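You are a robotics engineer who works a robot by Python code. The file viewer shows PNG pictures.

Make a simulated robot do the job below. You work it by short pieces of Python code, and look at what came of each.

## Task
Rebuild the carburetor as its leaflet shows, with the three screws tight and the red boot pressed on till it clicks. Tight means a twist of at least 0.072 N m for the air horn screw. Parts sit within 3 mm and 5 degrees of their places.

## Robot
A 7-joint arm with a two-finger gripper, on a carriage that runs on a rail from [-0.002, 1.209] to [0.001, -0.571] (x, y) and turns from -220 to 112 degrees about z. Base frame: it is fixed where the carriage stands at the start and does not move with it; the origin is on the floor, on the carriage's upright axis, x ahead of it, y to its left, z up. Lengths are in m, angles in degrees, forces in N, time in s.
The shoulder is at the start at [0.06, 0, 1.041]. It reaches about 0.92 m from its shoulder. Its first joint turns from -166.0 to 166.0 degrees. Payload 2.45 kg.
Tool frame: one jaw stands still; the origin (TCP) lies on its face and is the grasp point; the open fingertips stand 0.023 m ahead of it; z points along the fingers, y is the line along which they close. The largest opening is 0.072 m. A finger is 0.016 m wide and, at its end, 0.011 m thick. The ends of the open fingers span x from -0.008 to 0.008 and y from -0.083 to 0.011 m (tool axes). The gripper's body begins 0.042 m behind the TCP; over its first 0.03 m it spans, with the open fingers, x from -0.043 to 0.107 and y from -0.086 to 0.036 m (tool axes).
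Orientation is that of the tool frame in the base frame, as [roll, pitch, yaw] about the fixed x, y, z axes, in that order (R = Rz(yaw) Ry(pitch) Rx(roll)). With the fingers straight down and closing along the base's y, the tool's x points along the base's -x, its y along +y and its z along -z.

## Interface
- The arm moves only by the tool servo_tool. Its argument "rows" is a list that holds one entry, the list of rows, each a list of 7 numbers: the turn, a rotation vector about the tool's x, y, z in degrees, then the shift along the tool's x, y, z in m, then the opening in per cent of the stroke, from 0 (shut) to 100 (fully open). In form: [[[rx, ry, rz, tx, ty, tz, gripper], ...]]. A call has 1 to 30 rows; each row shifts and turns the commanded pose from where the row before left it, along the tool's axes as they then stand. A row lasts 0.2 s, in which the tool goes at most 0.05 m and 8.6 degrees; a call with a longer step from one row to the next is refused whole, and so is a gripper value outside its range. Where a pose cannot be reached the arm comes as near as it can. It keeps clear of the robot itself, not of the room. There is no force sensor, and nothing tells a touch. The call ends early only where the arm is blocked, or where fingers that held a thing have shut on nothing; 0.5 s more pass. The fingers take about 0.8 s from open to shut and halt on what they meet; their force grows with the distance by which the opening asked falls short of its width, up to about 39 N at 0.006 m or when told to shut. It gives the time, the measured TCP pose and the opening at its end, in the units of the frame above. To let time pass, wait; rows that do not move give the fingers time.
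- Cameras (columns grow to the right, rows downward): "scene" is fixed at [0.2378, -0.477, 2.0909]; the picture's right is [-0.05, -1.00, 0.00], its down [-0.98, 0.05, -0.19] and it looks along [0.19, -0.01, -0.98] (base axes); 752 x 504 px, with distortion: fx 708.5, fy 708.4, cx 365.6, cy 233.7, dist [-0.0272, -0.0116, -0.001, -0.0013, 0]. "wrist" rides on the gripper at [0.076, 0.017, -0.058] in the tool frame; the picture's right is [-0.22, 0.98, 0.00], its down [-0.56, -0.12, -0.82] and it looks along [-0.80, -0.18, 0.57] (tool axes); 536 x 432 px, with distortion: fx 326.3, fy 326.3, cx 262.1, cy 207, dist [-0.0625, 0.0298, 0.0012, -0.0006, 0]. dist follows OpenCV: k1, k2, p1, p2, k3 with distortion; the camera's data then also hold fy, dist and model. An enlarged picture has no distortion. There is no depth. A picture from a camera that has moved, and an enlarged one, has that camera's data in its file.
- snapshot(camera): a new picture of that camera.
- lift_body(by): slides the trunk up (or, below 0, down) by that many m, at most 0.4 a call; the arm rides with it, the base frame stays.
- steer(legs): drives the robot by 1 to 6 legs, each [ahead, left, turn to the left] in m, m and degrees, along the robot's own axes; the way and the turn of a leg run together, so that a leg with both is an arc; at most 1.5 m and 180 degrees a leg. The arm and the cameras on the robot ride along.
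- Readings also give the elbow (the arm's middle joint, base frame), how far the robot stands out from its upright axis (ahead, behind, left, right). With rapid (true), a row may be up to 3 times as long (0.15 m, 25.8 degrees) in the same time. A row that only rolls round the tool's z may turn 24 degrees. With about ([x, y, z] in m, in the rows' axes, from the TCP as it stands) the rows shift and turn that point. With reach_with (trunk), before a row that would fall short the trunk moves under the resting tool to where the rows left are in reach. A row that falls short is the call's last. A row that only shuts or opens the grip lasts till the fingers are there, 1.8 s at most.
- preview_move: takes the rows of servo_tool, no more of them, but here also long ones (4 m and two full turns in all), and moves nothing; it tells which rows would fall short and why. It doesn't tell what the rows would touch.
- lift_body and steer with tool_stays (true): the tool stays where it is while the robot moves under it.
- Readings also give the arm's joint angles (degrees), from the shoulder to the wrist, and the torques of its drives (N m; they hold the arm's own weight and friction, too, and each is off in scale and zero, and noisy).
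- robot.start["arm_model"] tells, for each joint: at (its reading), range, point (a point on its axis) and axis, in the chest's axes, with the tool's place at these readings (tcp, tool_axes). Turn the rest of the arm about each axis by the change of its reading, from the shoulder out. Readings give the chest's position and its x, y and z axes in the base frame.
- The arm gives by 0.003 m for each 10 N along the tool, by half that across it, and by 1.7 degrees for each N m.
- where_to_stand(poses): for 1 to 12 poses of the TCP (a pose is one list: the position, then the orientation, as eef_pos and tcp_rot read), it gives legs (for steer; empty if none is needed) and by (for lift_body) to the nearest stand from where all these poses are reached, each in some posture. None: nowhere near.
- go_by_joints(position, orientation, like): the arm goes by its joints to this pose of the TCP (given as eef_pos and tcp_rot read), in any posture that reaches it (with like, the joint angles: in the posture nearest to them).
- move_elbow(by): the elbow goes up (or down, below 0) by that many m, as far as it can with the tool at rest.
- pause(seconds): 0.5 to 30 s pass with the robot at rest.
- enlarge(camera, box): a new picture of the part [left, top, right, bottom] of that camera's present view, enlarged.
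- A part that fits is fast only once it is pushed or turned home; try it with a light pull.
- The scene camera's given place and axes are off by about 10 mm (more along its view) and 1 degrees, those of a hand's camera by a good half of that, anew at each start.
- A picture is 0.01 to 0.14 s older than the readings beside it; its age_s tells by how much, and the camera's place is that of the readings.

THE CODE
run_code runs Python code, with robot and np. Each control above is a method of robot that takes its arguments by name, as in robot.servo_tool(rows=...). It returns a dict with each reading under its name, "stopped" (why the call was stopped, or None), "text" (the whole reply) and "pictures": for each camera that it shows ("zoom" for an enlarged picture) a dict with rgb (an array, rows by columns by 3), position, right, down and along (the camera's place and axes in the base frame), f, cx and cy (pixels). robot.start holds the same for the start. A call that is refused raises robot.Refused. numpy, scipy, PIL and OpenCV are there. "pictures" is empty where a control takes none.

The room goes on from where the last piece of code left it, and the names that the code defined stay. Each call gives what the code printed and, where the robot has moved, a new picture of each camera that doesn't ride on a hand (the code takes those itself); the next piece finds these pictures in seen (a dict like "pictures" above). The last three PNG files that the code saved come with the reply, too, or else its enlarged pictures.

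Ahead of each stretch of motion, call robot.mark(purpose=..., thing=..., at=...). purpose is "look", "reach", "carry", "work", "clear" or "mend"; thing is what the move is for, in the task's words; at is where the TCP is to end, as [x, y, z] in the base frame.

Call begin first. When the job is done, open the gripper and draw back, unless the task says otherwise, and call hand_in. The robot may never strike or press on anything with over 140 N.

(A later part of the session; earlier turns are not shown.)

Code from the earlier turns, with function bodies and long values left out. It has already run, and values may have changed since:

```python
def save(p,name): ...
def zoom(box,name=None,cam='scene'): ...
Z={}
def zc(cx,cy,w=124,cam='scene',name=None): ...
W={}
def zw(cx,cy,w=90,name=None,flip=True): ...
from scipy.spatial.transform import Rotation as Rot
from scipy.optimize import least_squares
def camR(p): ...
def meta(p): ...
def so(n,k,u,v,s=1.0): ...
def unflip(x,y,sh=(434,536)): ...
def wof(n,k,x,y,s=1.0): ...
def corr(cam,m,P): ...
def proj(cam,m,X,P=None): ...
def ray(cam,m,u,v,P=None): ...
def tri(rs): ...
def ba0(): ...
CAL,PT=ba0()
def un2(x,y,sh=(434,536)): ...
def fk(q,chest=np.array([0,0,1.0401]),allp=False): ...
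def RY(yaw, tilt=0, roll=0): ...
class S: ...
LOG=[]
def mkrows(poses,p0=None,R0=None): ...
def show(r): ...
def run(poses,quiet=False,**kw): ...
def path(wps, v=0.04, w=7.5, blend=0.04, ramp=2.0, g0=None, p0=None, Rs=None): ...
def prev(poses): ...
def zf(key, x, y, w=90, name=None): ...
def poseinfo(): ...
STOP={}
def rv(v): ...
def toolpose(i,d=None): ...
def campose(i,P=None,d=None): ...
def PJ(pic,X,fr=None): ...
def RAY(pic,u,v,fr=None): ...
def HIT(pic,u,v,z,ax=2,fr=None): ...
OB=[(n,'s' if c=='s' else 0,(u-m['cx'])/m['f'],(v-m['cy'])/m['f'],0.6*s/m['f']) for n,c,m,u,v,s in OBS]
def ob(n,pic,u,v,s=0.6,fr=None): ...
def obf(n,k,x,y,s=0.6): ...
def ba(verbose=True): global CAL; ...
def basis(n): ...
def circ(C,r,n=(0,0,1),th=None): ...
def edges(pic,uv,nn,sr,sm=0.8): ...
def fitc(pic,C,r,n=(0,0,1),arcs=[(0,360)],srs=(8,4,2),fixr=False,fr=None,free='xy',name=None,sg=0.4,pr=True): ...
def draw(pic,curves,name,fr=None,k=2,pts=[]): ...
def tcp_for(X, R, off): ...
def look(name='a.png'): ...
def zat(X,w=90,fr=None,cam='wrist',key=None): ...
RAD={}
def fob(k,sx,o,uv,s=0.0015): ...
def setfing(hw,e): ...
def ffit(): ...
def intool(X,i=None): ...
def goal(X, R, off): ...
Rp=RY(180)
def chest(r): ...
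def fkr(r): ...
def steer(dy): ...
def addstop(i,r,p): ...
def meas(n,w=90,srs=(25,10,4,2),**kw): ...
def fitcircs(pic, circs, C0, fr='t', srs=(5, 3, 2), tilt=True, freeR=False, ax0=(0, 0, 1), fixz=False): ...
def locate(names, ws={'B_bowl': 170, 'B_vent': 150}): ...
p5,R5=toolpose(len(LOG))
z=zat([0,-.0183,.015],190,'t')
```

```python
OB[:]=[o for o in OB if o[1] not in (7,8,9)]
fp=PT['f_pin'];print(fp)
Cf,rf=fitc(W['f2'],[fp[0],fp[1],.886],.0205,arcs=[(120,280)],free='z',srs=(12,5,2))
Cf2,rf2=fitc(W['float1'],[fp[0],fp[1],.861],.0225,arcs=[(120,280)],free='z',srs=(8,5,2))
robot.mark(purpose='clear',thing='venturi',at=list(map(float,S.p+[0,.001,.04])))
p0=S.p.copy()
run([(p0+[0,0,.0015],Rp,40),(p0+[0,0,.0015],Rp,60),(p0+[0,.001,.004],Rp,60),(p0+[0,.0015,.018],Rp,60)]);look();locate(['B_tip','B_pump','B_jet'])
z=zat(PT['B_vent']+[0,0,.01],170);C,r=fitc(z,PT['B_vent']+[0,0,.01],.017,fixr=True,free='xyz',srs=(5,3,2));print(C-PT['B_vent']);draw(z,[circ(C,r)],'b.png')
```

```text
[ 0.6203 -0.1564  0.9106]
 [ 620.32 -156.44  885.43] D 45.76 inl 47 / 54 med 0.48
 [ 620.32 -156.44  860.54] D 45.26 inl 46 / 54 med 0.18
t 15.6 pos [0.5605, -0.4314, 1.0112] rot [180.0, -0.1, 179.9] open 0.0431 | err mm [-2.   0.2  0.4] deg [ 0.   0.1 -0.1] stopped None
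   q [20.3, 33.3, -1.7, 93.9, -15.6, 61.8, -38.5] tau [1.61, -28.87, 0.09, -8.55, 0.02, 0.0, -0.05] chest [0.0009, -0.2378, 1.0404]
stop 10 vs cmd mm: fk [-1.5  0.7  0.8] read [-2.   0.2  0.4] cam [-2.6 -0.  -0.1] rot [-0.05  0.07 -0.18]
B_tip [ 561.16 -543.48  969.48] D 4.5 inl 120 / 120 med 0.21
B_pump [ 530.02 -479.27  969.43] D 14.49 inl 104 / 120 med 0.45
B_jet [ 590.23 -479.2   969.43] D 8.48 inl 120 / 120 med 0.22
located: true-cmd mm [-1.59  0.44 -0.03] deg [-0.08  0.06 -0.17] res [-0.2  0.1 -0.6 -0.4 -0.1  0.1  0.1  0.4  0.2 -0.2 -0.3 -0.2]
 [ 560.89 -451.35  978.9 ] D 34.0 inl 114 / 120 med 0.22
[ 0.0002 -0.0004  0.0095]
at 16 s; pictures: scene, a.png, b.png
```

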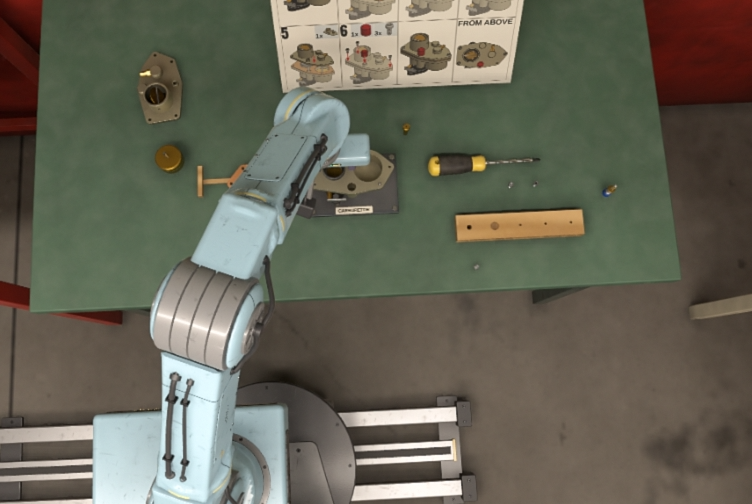

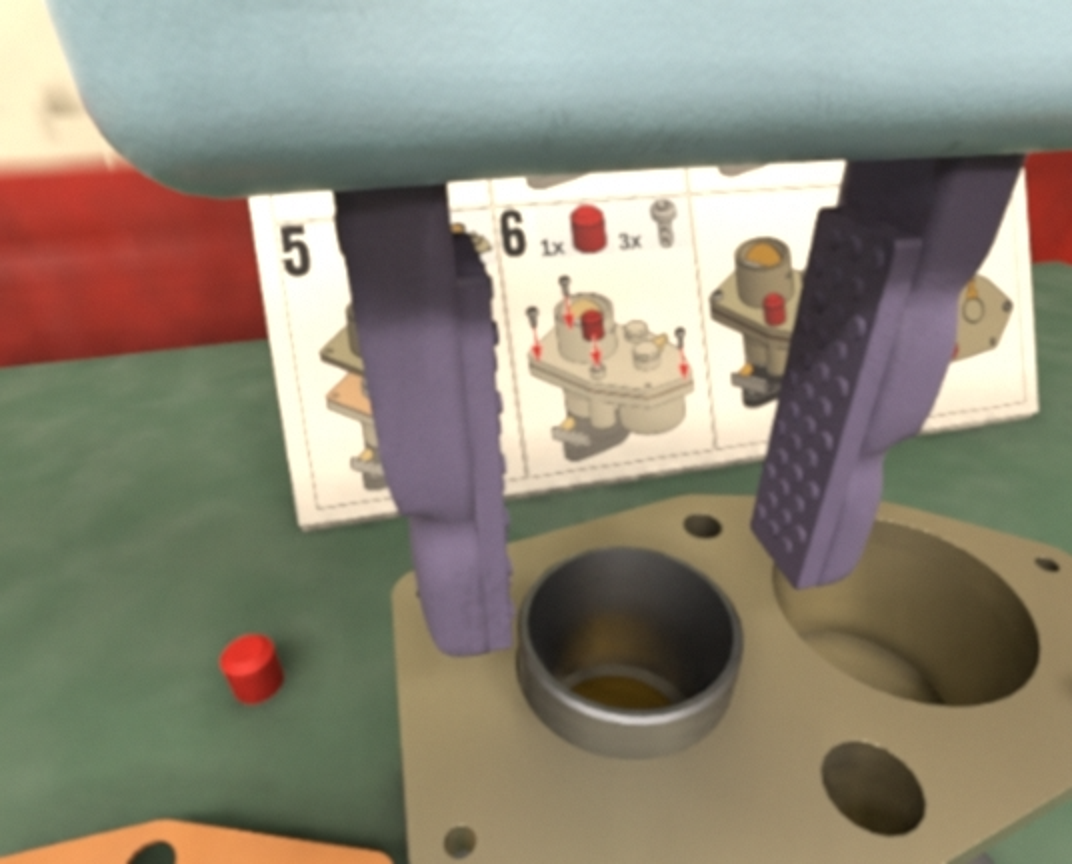

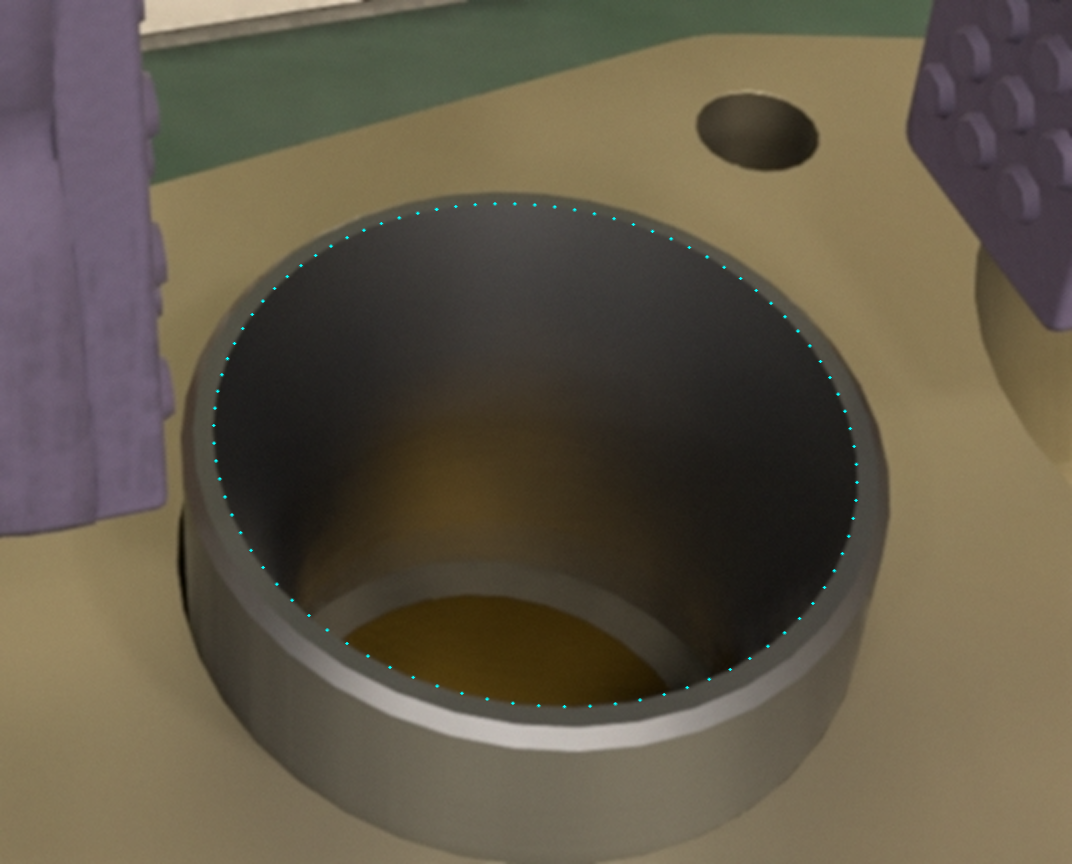

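```python
Rg=RY(195);pg=tcp_for(PT['f_pin'],Rg,[0,-.0025-.002,.023-.013])
robot.mark(purpose='reach',thing='float',at=list(map(float,pg)))
run(path([(S.p+[.015,.09,.012],RY(184),50),(pg+[0,-.02,.055],Rg,30),(pg+[0,0,.022],Rg,25)]));look()
z=zat(PT['f_pin']-[0,0,.018],170,key='f11');fp=PT['f_pin']
draw(z,[fp,circ([fp[0],fp[1],.8854],.0228)],'b.png')
```

```text
t 18.0 pos [0.6166, -0.1521, 0.9441] rot [179.9, -0.3, -165.0] open 0.0181 | err mm [-2.6 -0.   1.5] deg [ 0.02  0.32 -0.  ] stopped None
   q [-6.4, 42.0, 3.2, 90.6, -17.7, 55.8, -18.8] tau [1.73, -32.15, 0.5, -6.97, 0.2, -0.04, 0.04] chest [0.0008, -0.2378, 1.0404]
stop 11 vs cmd mm: fk [-1.6  0.8  1.4] read [-2.6 -0.   1.5] cam [-0.8  1.7  2.4] rot [ 0.01  0.32 -0.01]
at 18 s; pictures: scene, a.png, b.png
```

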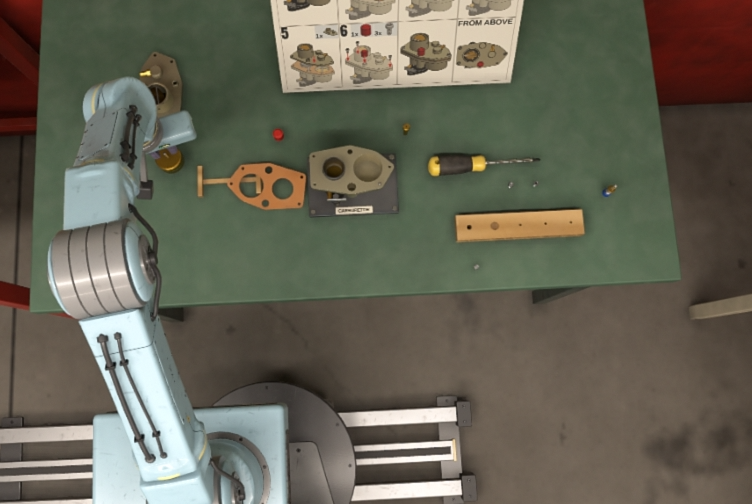

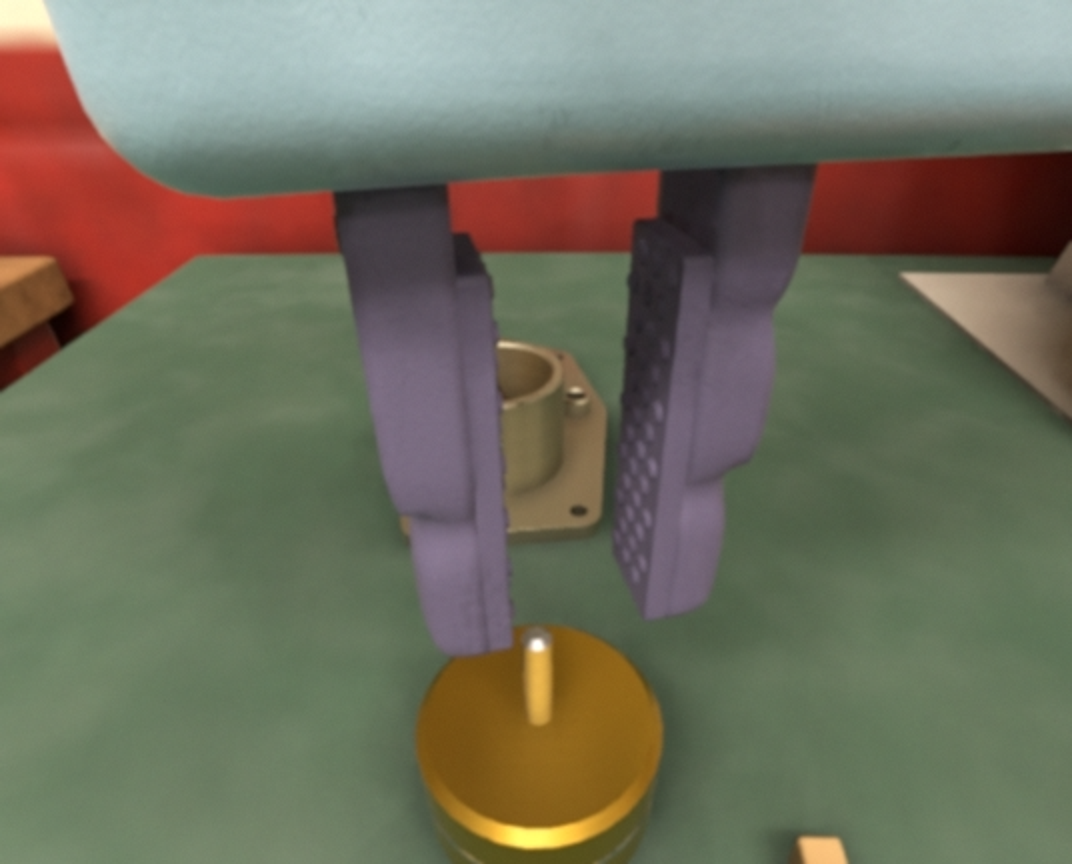

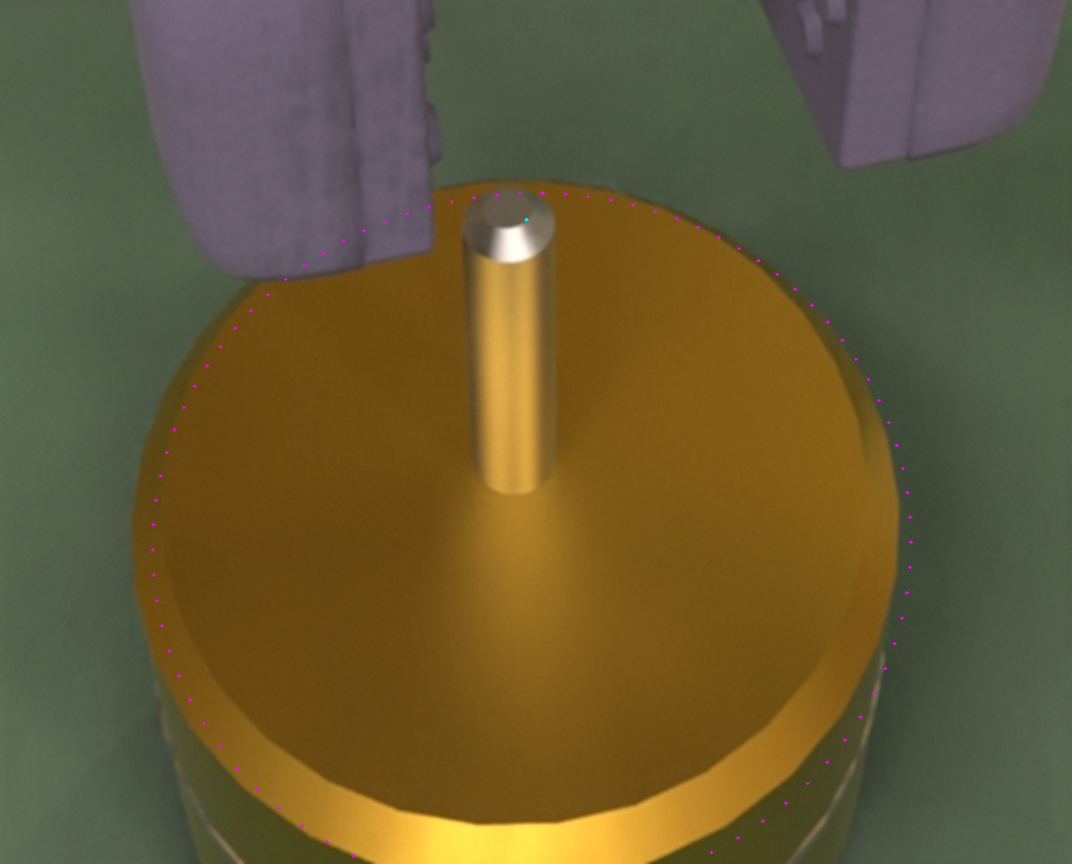

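```python
obf('f_pin','f11',507,208,.7);meas('h_lr');meas('h_boss',srs=(14,4,2))
C,r=fitc(W['f11'],[fp[0]+.0007,fp[1]+.0012,.8854],.0229,arcs=[(70,150),(-110,10)],srs=(6,3,2),name='f_rim',sg=.8)
fitc(W['f2'],C,r,arcs=[(110,290)],srs=(6,3,2),name='f_rim',sg=1.5);fitc(Z['float'],[fp[0],fp[1],.8854],r,srs=(2,1.5),name='f_rim')
ba();print(PT['f_pin'],PT['f_rim'],intool(PT['f_pin'])*1e3,intool(PT['f_rim'])*1e3)
```

```text
h_lr [ 706.45 -164.11  865.27] D 5.63 inl 120 / 120 med 0.22
h_boss [ 766.84 -163.41  871.69] D 6.95 inl 93 / 120 med 0.28
f_rim [ 621.1  -155.44  885.4 ] D 46.34 inl 54 / 67 med 0.32
f_rim [ 620.65 -156.11  885.4 ] D 46.36 inl 59 / 60 med 0.24
f_rim [ 620.69 -156.23  885.4 ] D 45.8 inl 59 / 120 med 0.38
cost 27.7 n 135
CAL [ 0.0054  0.0014 -0.0038  0.0008  0.0044 -0.0013 -0.0058  0.0012  0.0107 -0.0096 -0.0065  0.0151]
sd  [0.0016 0.0023 0.0011 0.002  0.0014 0.001  0.0001 0.0001 0.0002 0.0012 0.0012 0.001 ] pt sd [0.0004 0.0003 0.0004]
mount [ 0.068   0.0093 -0.0529]
finger res [-0.2331 -0.2144 -0.4413 -0.6322  0.277   0.4866  0.5389 -0.0516 -0.0151  0.8224]
 outlier s f_pin [-2.5026 -1.0436]
 stop 5 [ 0.3278  0.4709 -0.3718] [ 0.0152  0.0168 -0.0221]
 stop 6 [ 0.1131 -0.2002  0.214 ] [ 0.0347  0.002  -0.0122]
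 stop 10 [ 0.0609  0.1417 -0.4058] [-0.0079  0.0003  0.0086]
 stop 11 [-0.3483 -0.5387  0.1874] [ 0.0182 -0.0864  0.0266]
[ 0.621  -0.1559  0.9104] [ 0.621  -0.1559  0.8853] [-2.4588 -4.745  33.6322] [-2.5858 -4.7778 58.7848]
at 18 s; pictures: 118_zoom.png, 119_zoom.png
```

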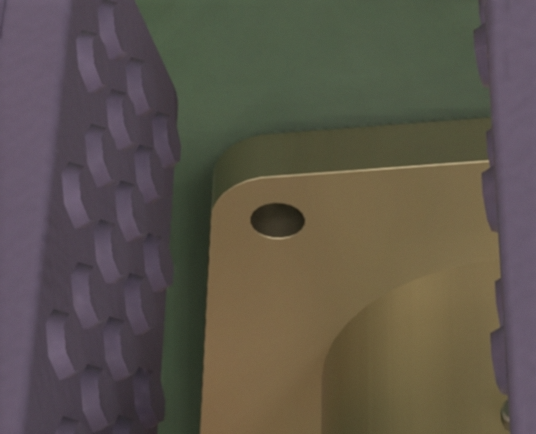

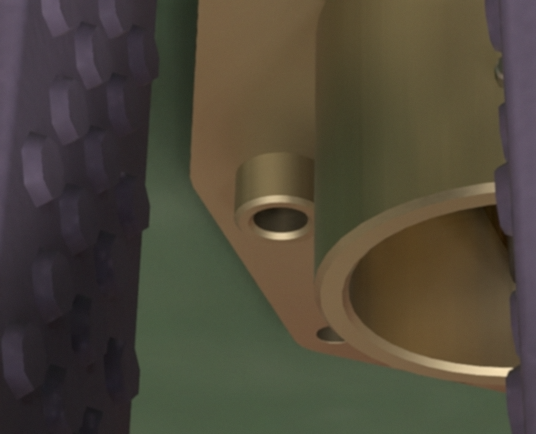

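```python
OB[:]=[o for o in OB if not(o[0]=='f_pin' and o[1]=='s')]
pg=goal(PT['f_pin'],Rg,[0,-.0025-.0007,.008])
run(path([(pg+Rg@[0,.001,-.016],Rg,25),(pg,Rg,20)],v=.012,ramp=1)+[(pg,Rg,0)]);look(None)
z=zat([0,-.0025,.035],220,'t',key='f12');C,r=fitc(z,[0,-.0022,.0331],.02315,arcs=[(-50,70)],fr='t',fixr=True,free='xyz',srs=(8,4,2));draw(z,[circ(C,r)],'a.png','t')
```

```text
t 19.7 pos [0.6196, -0.152, 0.9185] rot [179.9, -0.5, -165.2] open 0.0048 | err mm [-2.2  0.9  1.5] deg [-0.03  0.51 -0.2 ] stopped None
   q [-6.3, 44.6, 3.2, 90.8, -16.9, 52.6, -17.8] tau [1.85, -32.76, 0.53, -7.19, 0.13, -0.01, 0.0] chest [0.0008, -0.2378, 1.0404]
stop 12 vs cmd mm: fk [-1.9  1.2  0.5] read [-2.2  0.9  1.5] cam [-1.7 -0.4  0.5] rot [ 0.01  0.45 -0.13]
 [-0.38 -1.63 31.87] D 46.3 inl 40 / 40 med 0.18
at 20 s; pictures: scene, a.png
```

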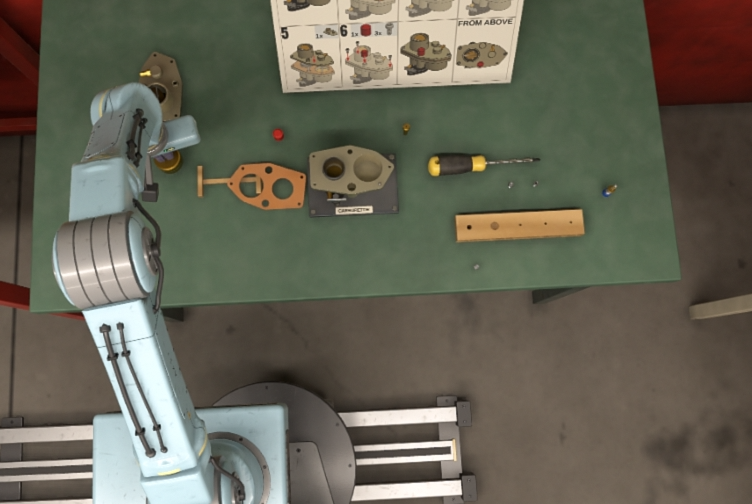

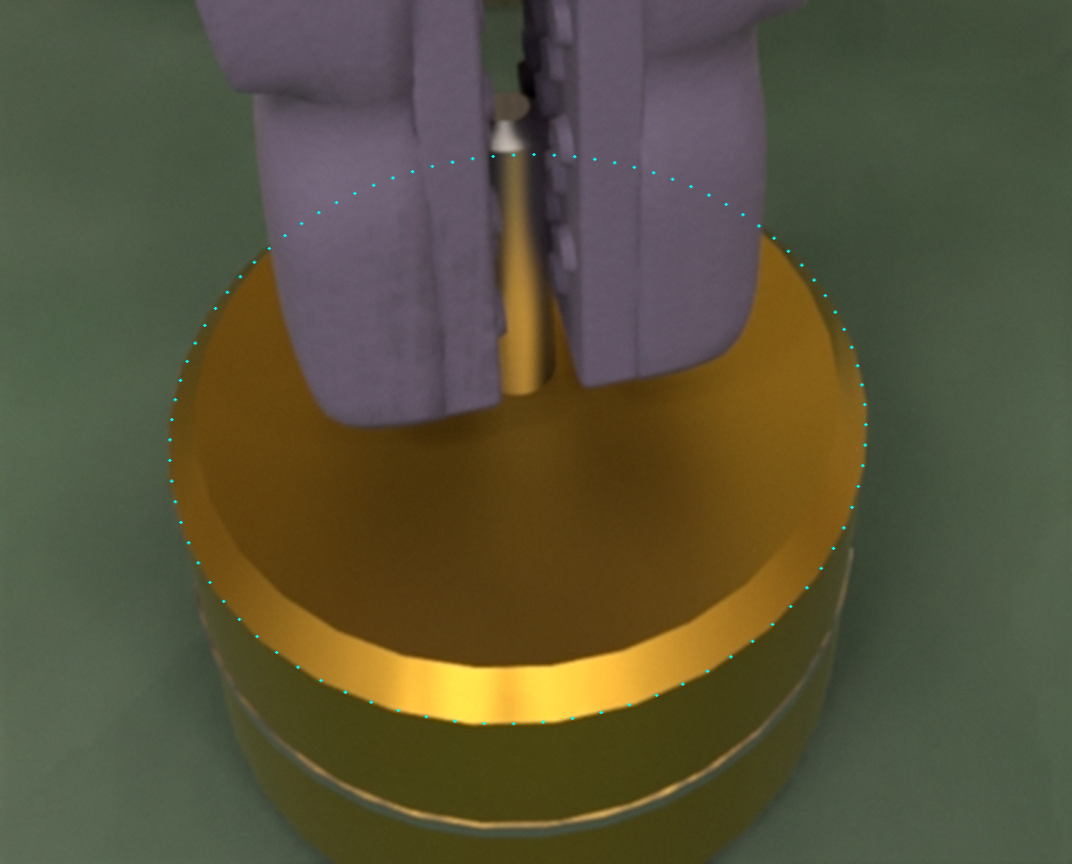

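```python
print(HIT(W['f12'],*unflip(583,389),.023,fr='t')*1e3,HIT(W['f12'],*unflip(502,402),.023,fr='t')*1e3,HIT(W['f12'],*unflip(509,106),.0068,fr='t')*1e3)
print(HIT(W['v3'],*unflip(878,481),.023,fr='t')*1e3,HIT(W['v3'],*unflip(200,612),.023,fr='t')*1e3)
offf=np.array([-.0004,-.0016,.0583]);Rp=RY(165)
pp=tcp_for(PT['B_bowl'],Rp,offf)+[.0012,-.0004,0]
robot.mark(purpose='carry',thing='float',at=list(map(float,pp-[0,0,.038])))
ps=path([(S.p+[0,0,.07],Rg,0),(pp+[.02,.15,.04],RY(175),0),(pp+[0,0,.035],Rp,0),(pp+[0,0,.012],Rp,0)]);print(np.array([x[0] for x in ps]))
run(ps);look()
```

```text
[ 7.8461 -4.2106 23.    ] [ 7.6399  0.7328 23.    ] [-0.344  -1.8339  6.8   ]
[  7.6487 -37.3974  23.    ] [ 7.5615  0.7606 23.    ]
[[ 0.6218 -0.1529  0.9299]
 [ 0.6218 -0.153   0.9557]
 [ 0.6195 -0.1648  0.9864]
 [ 0.6135 -0.1955  1.0039]
 [ 0.6066 -0.231   1.018 ]
 [ 0.5996 -0.2665  1.0322]
 [ 0.5927 -0.302   1.0463]
 [ 0.5859 -0.3377  1.0594]
 [ 0.5798 -0.3747  1.0659]
 [ 0.5746 -0.413   1.0657]
 [ 0.5694 -0.4515  1.0645]
 [ 0.5643 -0.49    1.0632]
 [ 0.5622 -0.5056  1.0526]
 [ 0.5622 -0.5057  1.0397]]
t 23.7 pos [0.5611, -0.5033, 1.0381] rot [179.9, -0.3, 165.1] open 0.0048 | err mm [-1.1  2.4 -1.6] deg [0.17 0.26 0.1 ] stopped None
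   q [24.2, 35.9, -6.5, 84.0, -15.4, 71.4, -36.2] tau [1.68, -31.36, -0.37, -8.26, 0.11, -0.05, 0.03] chest [0.0008, -0.2377, 1.0404]
stop 13 vs cmd mm: fk [-0.1  2.5 -1.5] read [-1.1  2.4 -1.6] cam [-0.5  0.8  0.4] rot [0.15 0.3  0.08]
at 24 s; pictures: scene, a.png
```

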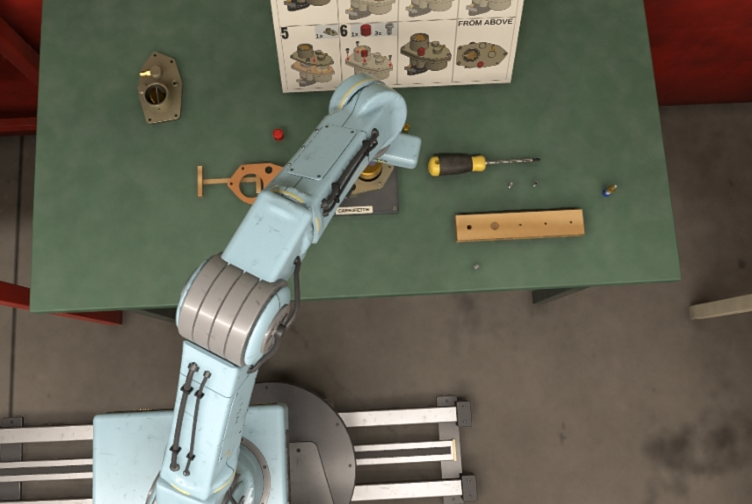

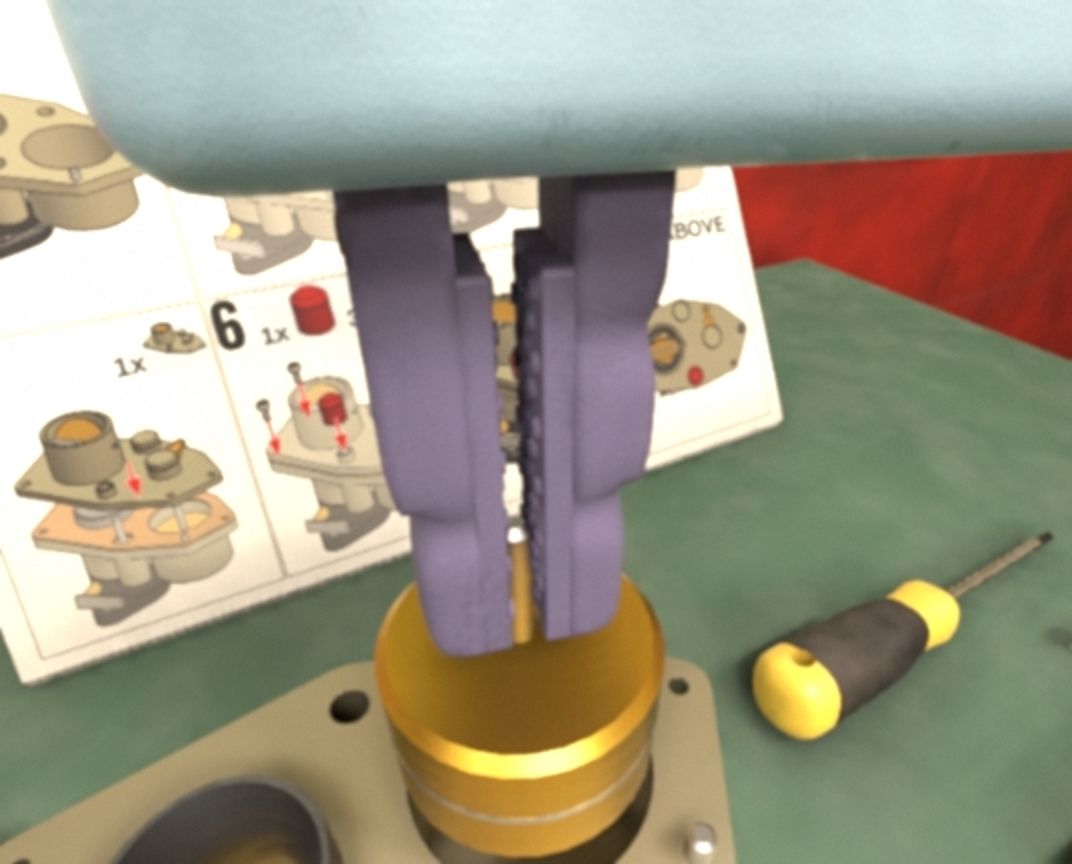

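```python
fob('f12',1,.0048,unflip(583,389));ffit();setfing(.0075,.0001)
meas('B_tip');meas('B_jet');meas('B_bowl',170,arcs=[(75,120),(205,260)])
z=zat(PT['B_dowtop'],key='dow13');draw(z,[PT['B_dowtop']],'c.png')
ba()
z=zat([0,-.0025,.045],200,'t',key='f13');C,r=fitc(z,[-.0015,-.0022,.033],.02315,arcs=[(-50,70)],fr='t',fixr=True,free='xyz',srs=(8,4,2))
C2,r2=fitc(z,C+[0,0,.0249],.02315,arcs=[(-60,75)],fr='t',srs=(12,6,2));print(intool(PT['B_bowl'])*1e3)
draw(z,[circ(C,r),circ(C2,r2)],'a.png','t')
z=zat(PT['B_bowl']+[0,0,.02],124,cam='scene');p5,R5=toolpose(len(LOG));draw(z,[circ(p5+R5@C,r),circ(p5+R5@C2,r2)],'b.png')
```

```text
[-0.0063  0.0009  0.013   0.0075  0.0001] [-0.0482 -0.2457 -1.3531 -0.451  -1.0514  0.1707  2.0717 -0.35    0.9631  0.088  -0.5654  0.9758] [0.0001 0.0001 0.0003 0.0001 0.0001]
B_tip [ 561.62 -542.51  969.42] D 4.53 inl 120 / 120 med 0.23
B_jet [ 590.74 -477.98  969.37] D 8.52 inl 120 / 120 med 0.23
B_bowl [ 561.57 -506.26  969.35] D 48.24 inl 29 / 34 med 0.22
cost 28.5 n 141
CAL [ 0.0061  0.0008 -0.002   0.0013  0.0043 -0.0006 -0.0062  0.0009  0.013  -0.0091 -0.0072  0.0153]
sd  [0.0015 0.0023 0.0011 0.002  0.0013 0.001  0.0001 0.0001 0.0002 0.0012 0.0012 0.001 ] pt sd [0.0004 0.0003 0.0004]
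mount [ 0.0664  0.0085 -0.0513]
finger res [-0.3906 -0.4721 -1.3284 -0.3331 -0.7683  0.5034  2.0586 -0.2958  1.1896  0.3852 -0.5312  0.8345]
 stop 6 [0.1714 0.014  0.3227] [ 0.0354 -0.0015 -0.0125]
 stop 10 [ 0.1037  0.3708 -0.2804] [-0.0033 -0.0015  0.0103]
 stop 11 [-0.1644 -0.4876  0.3953] [-0.0131 -0.0396 -0.0088]
 stop 13 [ 0.1075 -0.2905 -0.6396] [-0.004   0.0024 -0.0043]
 [-1.95 -2.53 33.6 ] D 46.3 inl 40 / 40 med 0.25
 [-2.74 -2.66 58.5 ] D 46.86 inl 38 / 45 med 0.2
[-1.6878 -3.1953 70.2703]
at 24 s; pictures: c.png, a.png, b.png
```

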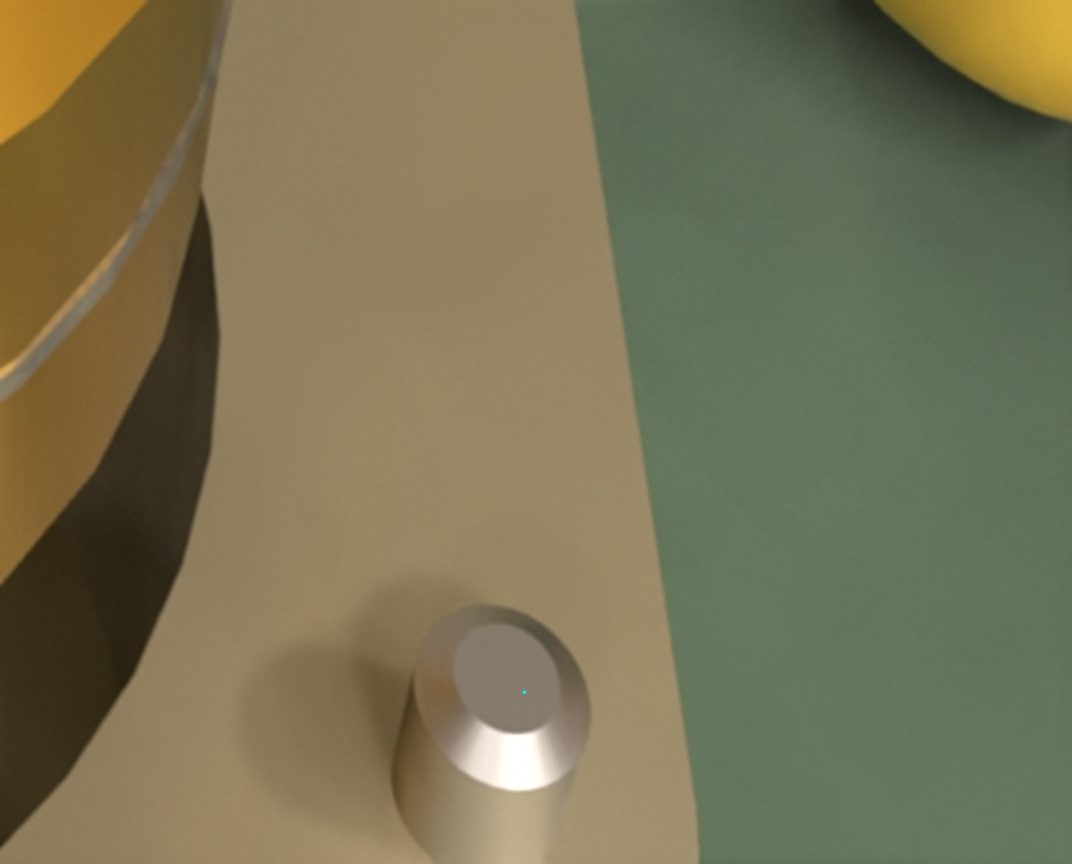

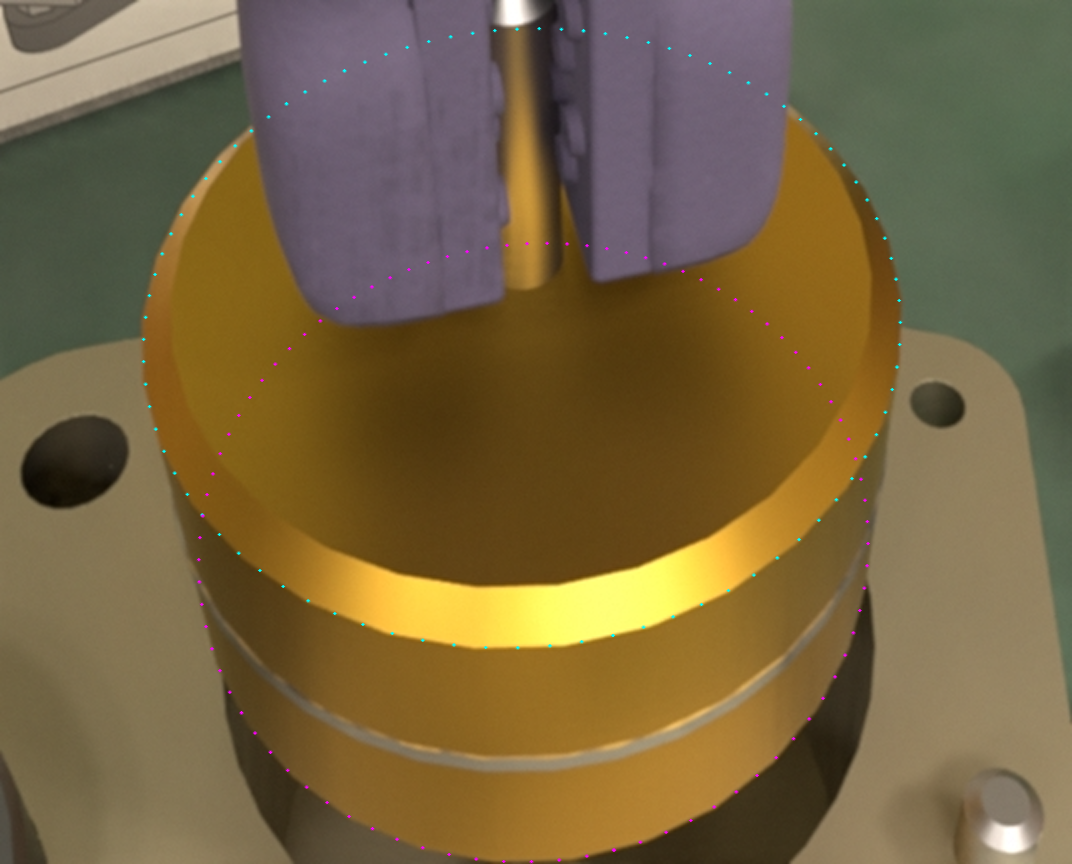

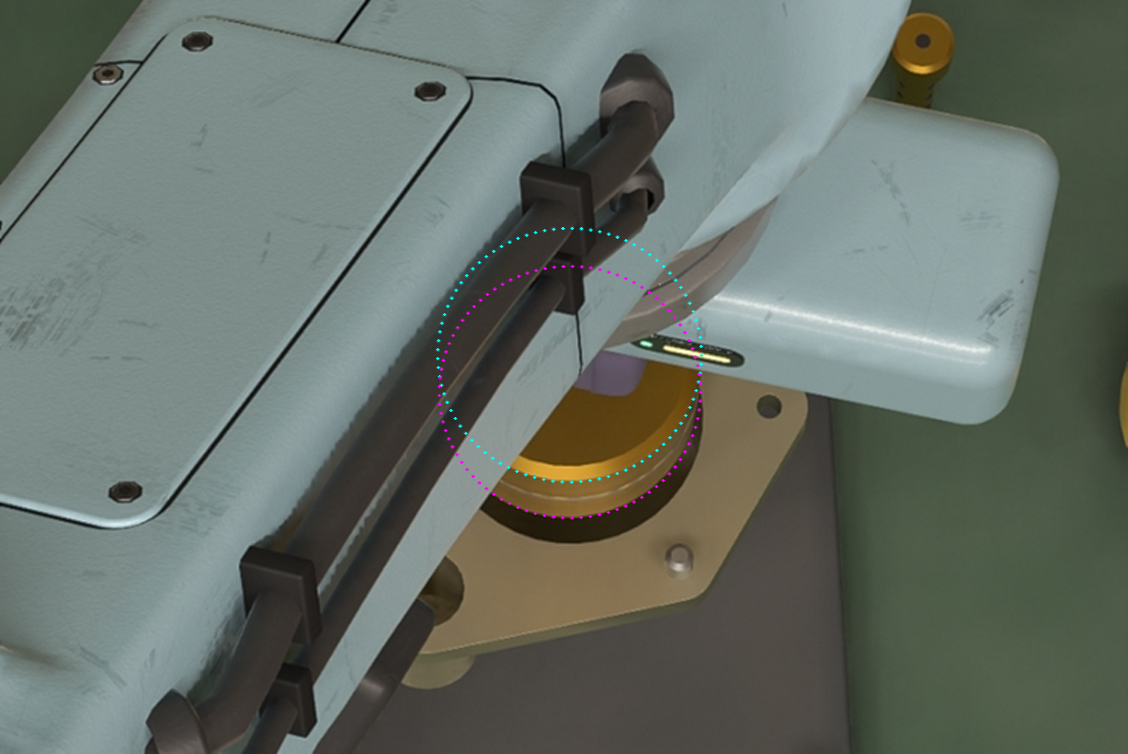

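```python
obf('B_dowtop','dow13',507,678,1);OB[:]=[o for o in OB if not(o[0]=='B_dowtop' and o[1]==1)]
z=zat(PT['d_tip'],key='dt13');z=zat([.59,-.66,.875],130,key='dh13')
offf=np.array([-.002,-.00255,.0602]);pp=goal(PT['B_bowl'],Rp,offf)
run(path([(pp+[0,0,.003],Rp,0),(pp-[0,0,.0375],Rp,0)],v=.008,ramp=1));look(None);locate(['B_tip','B_jet']);print(intool(PT['B_bowl'])*1e3)
z=zat([0,-.0025,.03],240,'t');draw(z,[circ(C,r)],'a.png','t')
```

```text
t 25.6 pos [0.5601, -0.504, 0.9924] rot [179.9, -0.3, 165.1] open 0.0048 | err mm [-1.3  2.   0.3] deg [0.17 0.26 0.1 ] stopped None
   q [24.4, 38.8, -6.1, 87.3, -12.6, 63.9, -34.1] tau [1.77, -32.29, -0.29, -7.85, 0.2, -0.09, 0.03] chest [0.0008, -0.2378, 1.0404]
stop 14 vs cmd mm: fk [0.4 3.1 0.4] read [-1.3  2.   0.3] cam [ 0.4  1.3 -0.2] rot [0.2  0.33 0.11]
B_tip [ 562.05 -543.63  967.87] D 4.5 inl 120 / 120 med 0.23
B_jet [ 590.98 -479.58  967.84] D 8.45 inl 120 / 120 med 0.25
located: true-cmd mm [0.52 2.08 0.26] deg [0.21 0.33 0.11] res [ 0.5  0.1  0.1  0.1 -0.1 -0.   0.  -0.  -0.   0. ]
[-1.6704 -3.4283 24.4998]
at 26 s; pictures: scene, a.png
```

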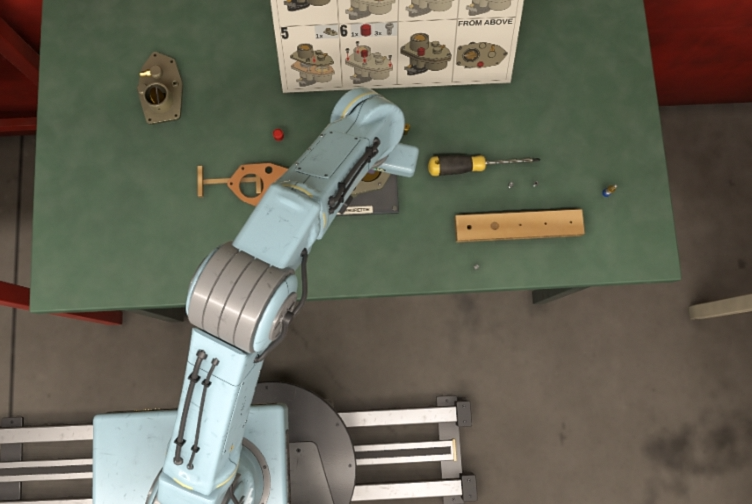

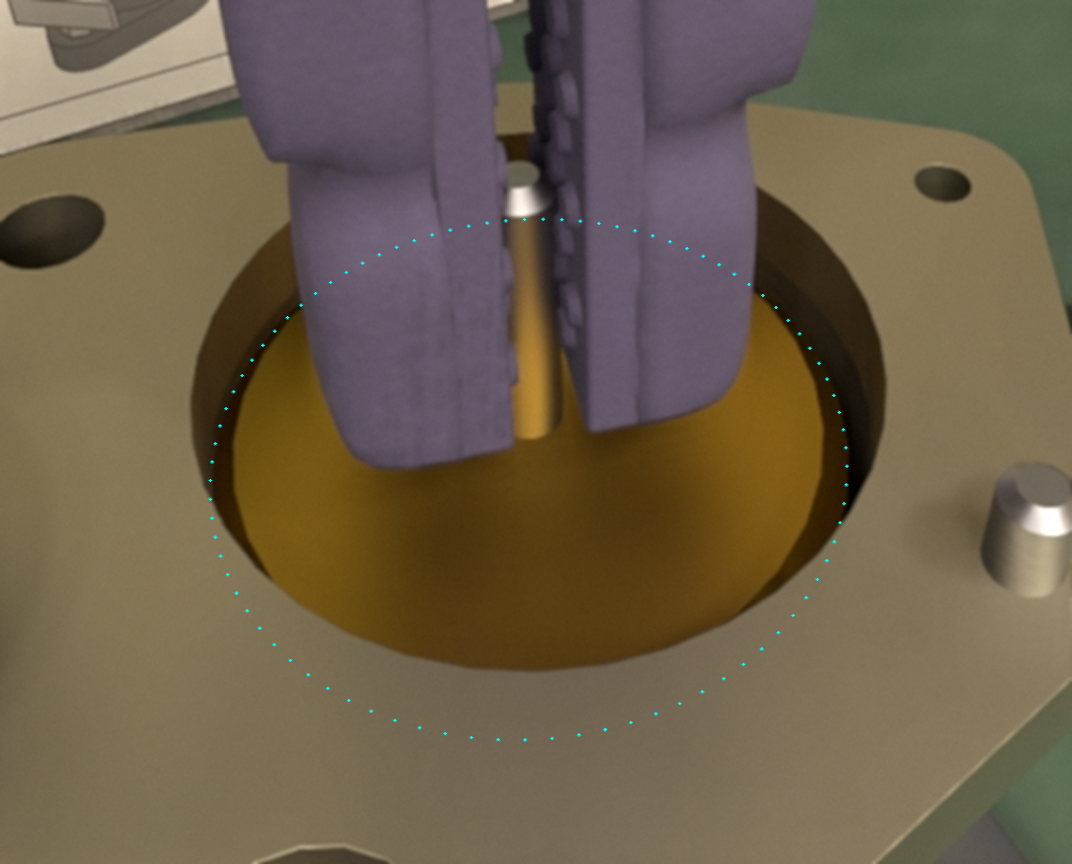

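```python
p0=S.p+Rp@[.0004,-.001,.0026]
run([(p0,Rp,0)]);look(None);locate(['B_tip','B_jet']);print(intool(PT['B_bowl'])*1e3)
robot.mark(purpose='clear',thing='float',at=list(map(float,p0+[0,0,.04])))
print(PT['p_top'],PT['s1'],PT['s2'])
Rg=RY(150);pg=tcp_for(PT['p_top'],Rg,[0,-.0045,.008])
ps=[(p0,Rp,16)]+path([(p0+Rp@[0,.002,-.04],Rp,18),([.535,-.68,1.02],Rg,30)],g0=16,blend=.015)
run(ps);look()
```

```text
t 26.0 pos [0.5599, -0.5042, 0.99] rot [179.9, -0.3, 165.1] open 0.0048 | err mm [-0.8  2.7  0.5] deg [0.17 0.26 0.1 ] stopped None
   q [24.6, 38.9, -6.1, 87.6, -12.4, 63.3, -34.1] tau [1.93, -31.24, -0.37, -7.24, 0.06, 0.02, 0.03] chest [0.0008, -0.2378, 1.0404]
stop 15 vs cmd mm: fk [-0.2  2.2  0.5] read [-0.8  2.7  0.5] cam [-0.8  1.7  0.9] rot [0.18 0.29 0.1 ]
B_tip [ 561.03 -543.34  967.87] D 4.45 inl 120 / 120 med 0.22
B_jet [ 589.76 -479.88  967.84] D 8.38 inl 120 / 120 med 0.24
located: true-cmd mm [0.54 2.1  1.16] deg [0.17 0.29 0.12] res [ 1.1  0.4  0.9 -0.2  0.   0.2  0.   0.1  0.  -0.1]
[-2.0287 -2.4375 22.7974]
[ 0.5265 -0.9366  0.9108] [ 0.5476 -0.7636  0.8735] [ 0.5473 -0.8082  0.8735]
t 28.5 pos [0.5346, -0.6778, 1.0218] rot [-179.8, 0.1, 150.2] open 0.0198 | err mm [-0.4  2.2  1.8] deg [-0.22  0.01  0.2 ] stopped None
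   q [38.4, 48.6, -10.2, 62.7, -15.4, 82.0, -41.4] tau [1.72, -36.37, -0.76, -8.77, 0.17, -0.1, 0.05] chest [0.0008, -0.2377, 1.0404]
stop 16 vs cmd mm: fk [-2.1  3.1  0.1] read [-0.4  2.2  1.8] cam [-2.6  1.2  0. ] rot [-0.16  0.01  0.17]
at 28 s; pictures: scene, a.png
```

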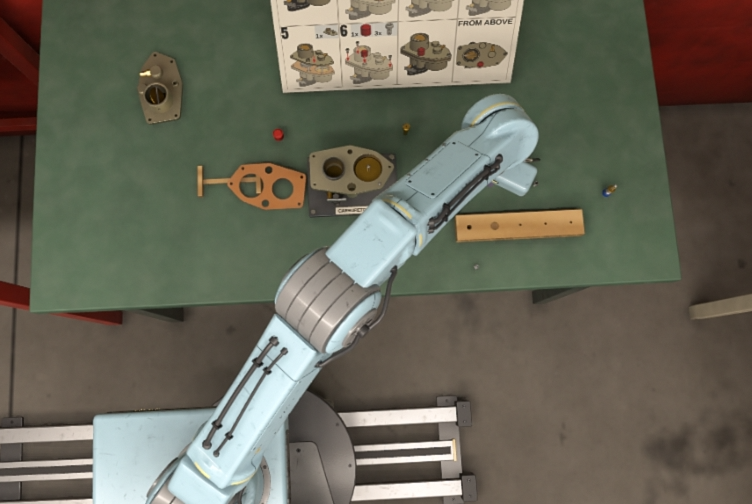

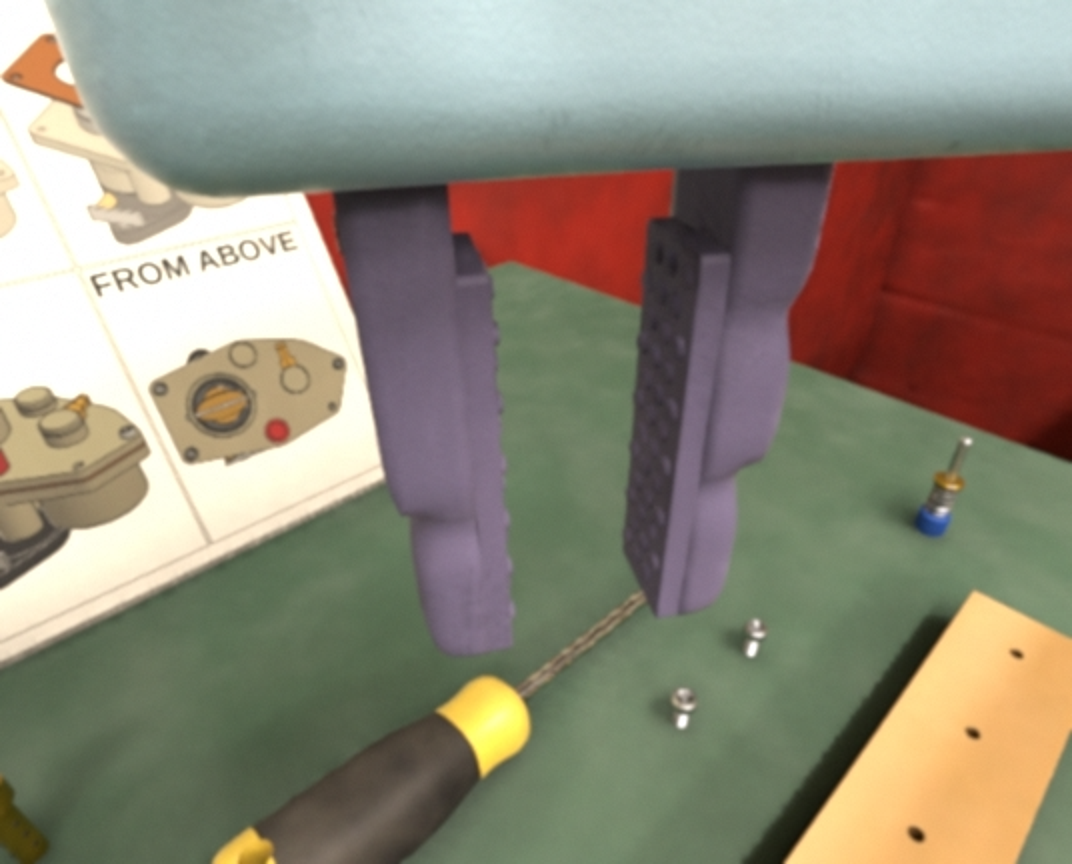

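```python
OB[:]=[o for o in OB if o[1] not in (14,15)]
for n in ['r3','r4','r5']:
    C,r=fitc(Z['pl'],PT[n],.0023,srs=(3,2),name=n);RAD[n]=(r,(0,0,1));meas(n)
z=zat((PT['s1']+PT['s2'])/2-[0,0,.005],key='s16');draw(z,[PT['s1'],PT['s2']],'a.png')
z=zat(PT['p_top']-[0,0,.025],key='p16');draw(z,[PT['p_top']],'b.png')
z=zat(PT['B_bowl']+[0,.02,0],124,cam='scene',key='sb16');draw(z,[PT['B_bowl']+[0,0,.0137]],'c.png')
```

```text
r3 [ 472.49 -771.8   877.79] D 4.58 inl 120 / 120 med 0.01
r3 [ 472.38 -773.07  877.79] D 4.67 inl 120 / 120 med 0.23
r4 [ 472.5  -816.83  877.79] D 4.52 inl 120 / 120 med 0.0
r4 [ 472.39 -818.36  877.79] D 4.64 inl 120 / 120 med 0.24
r5 [ 472.51 -861.84  877.79] D 4.58 inl 120 / 120 med 0.01
r5 [ 472.42 -863.67  877.79] D 4.62 inl 120 / 120 med 0.24
at 28 s; pictures: a.png, b.png, c.png
```

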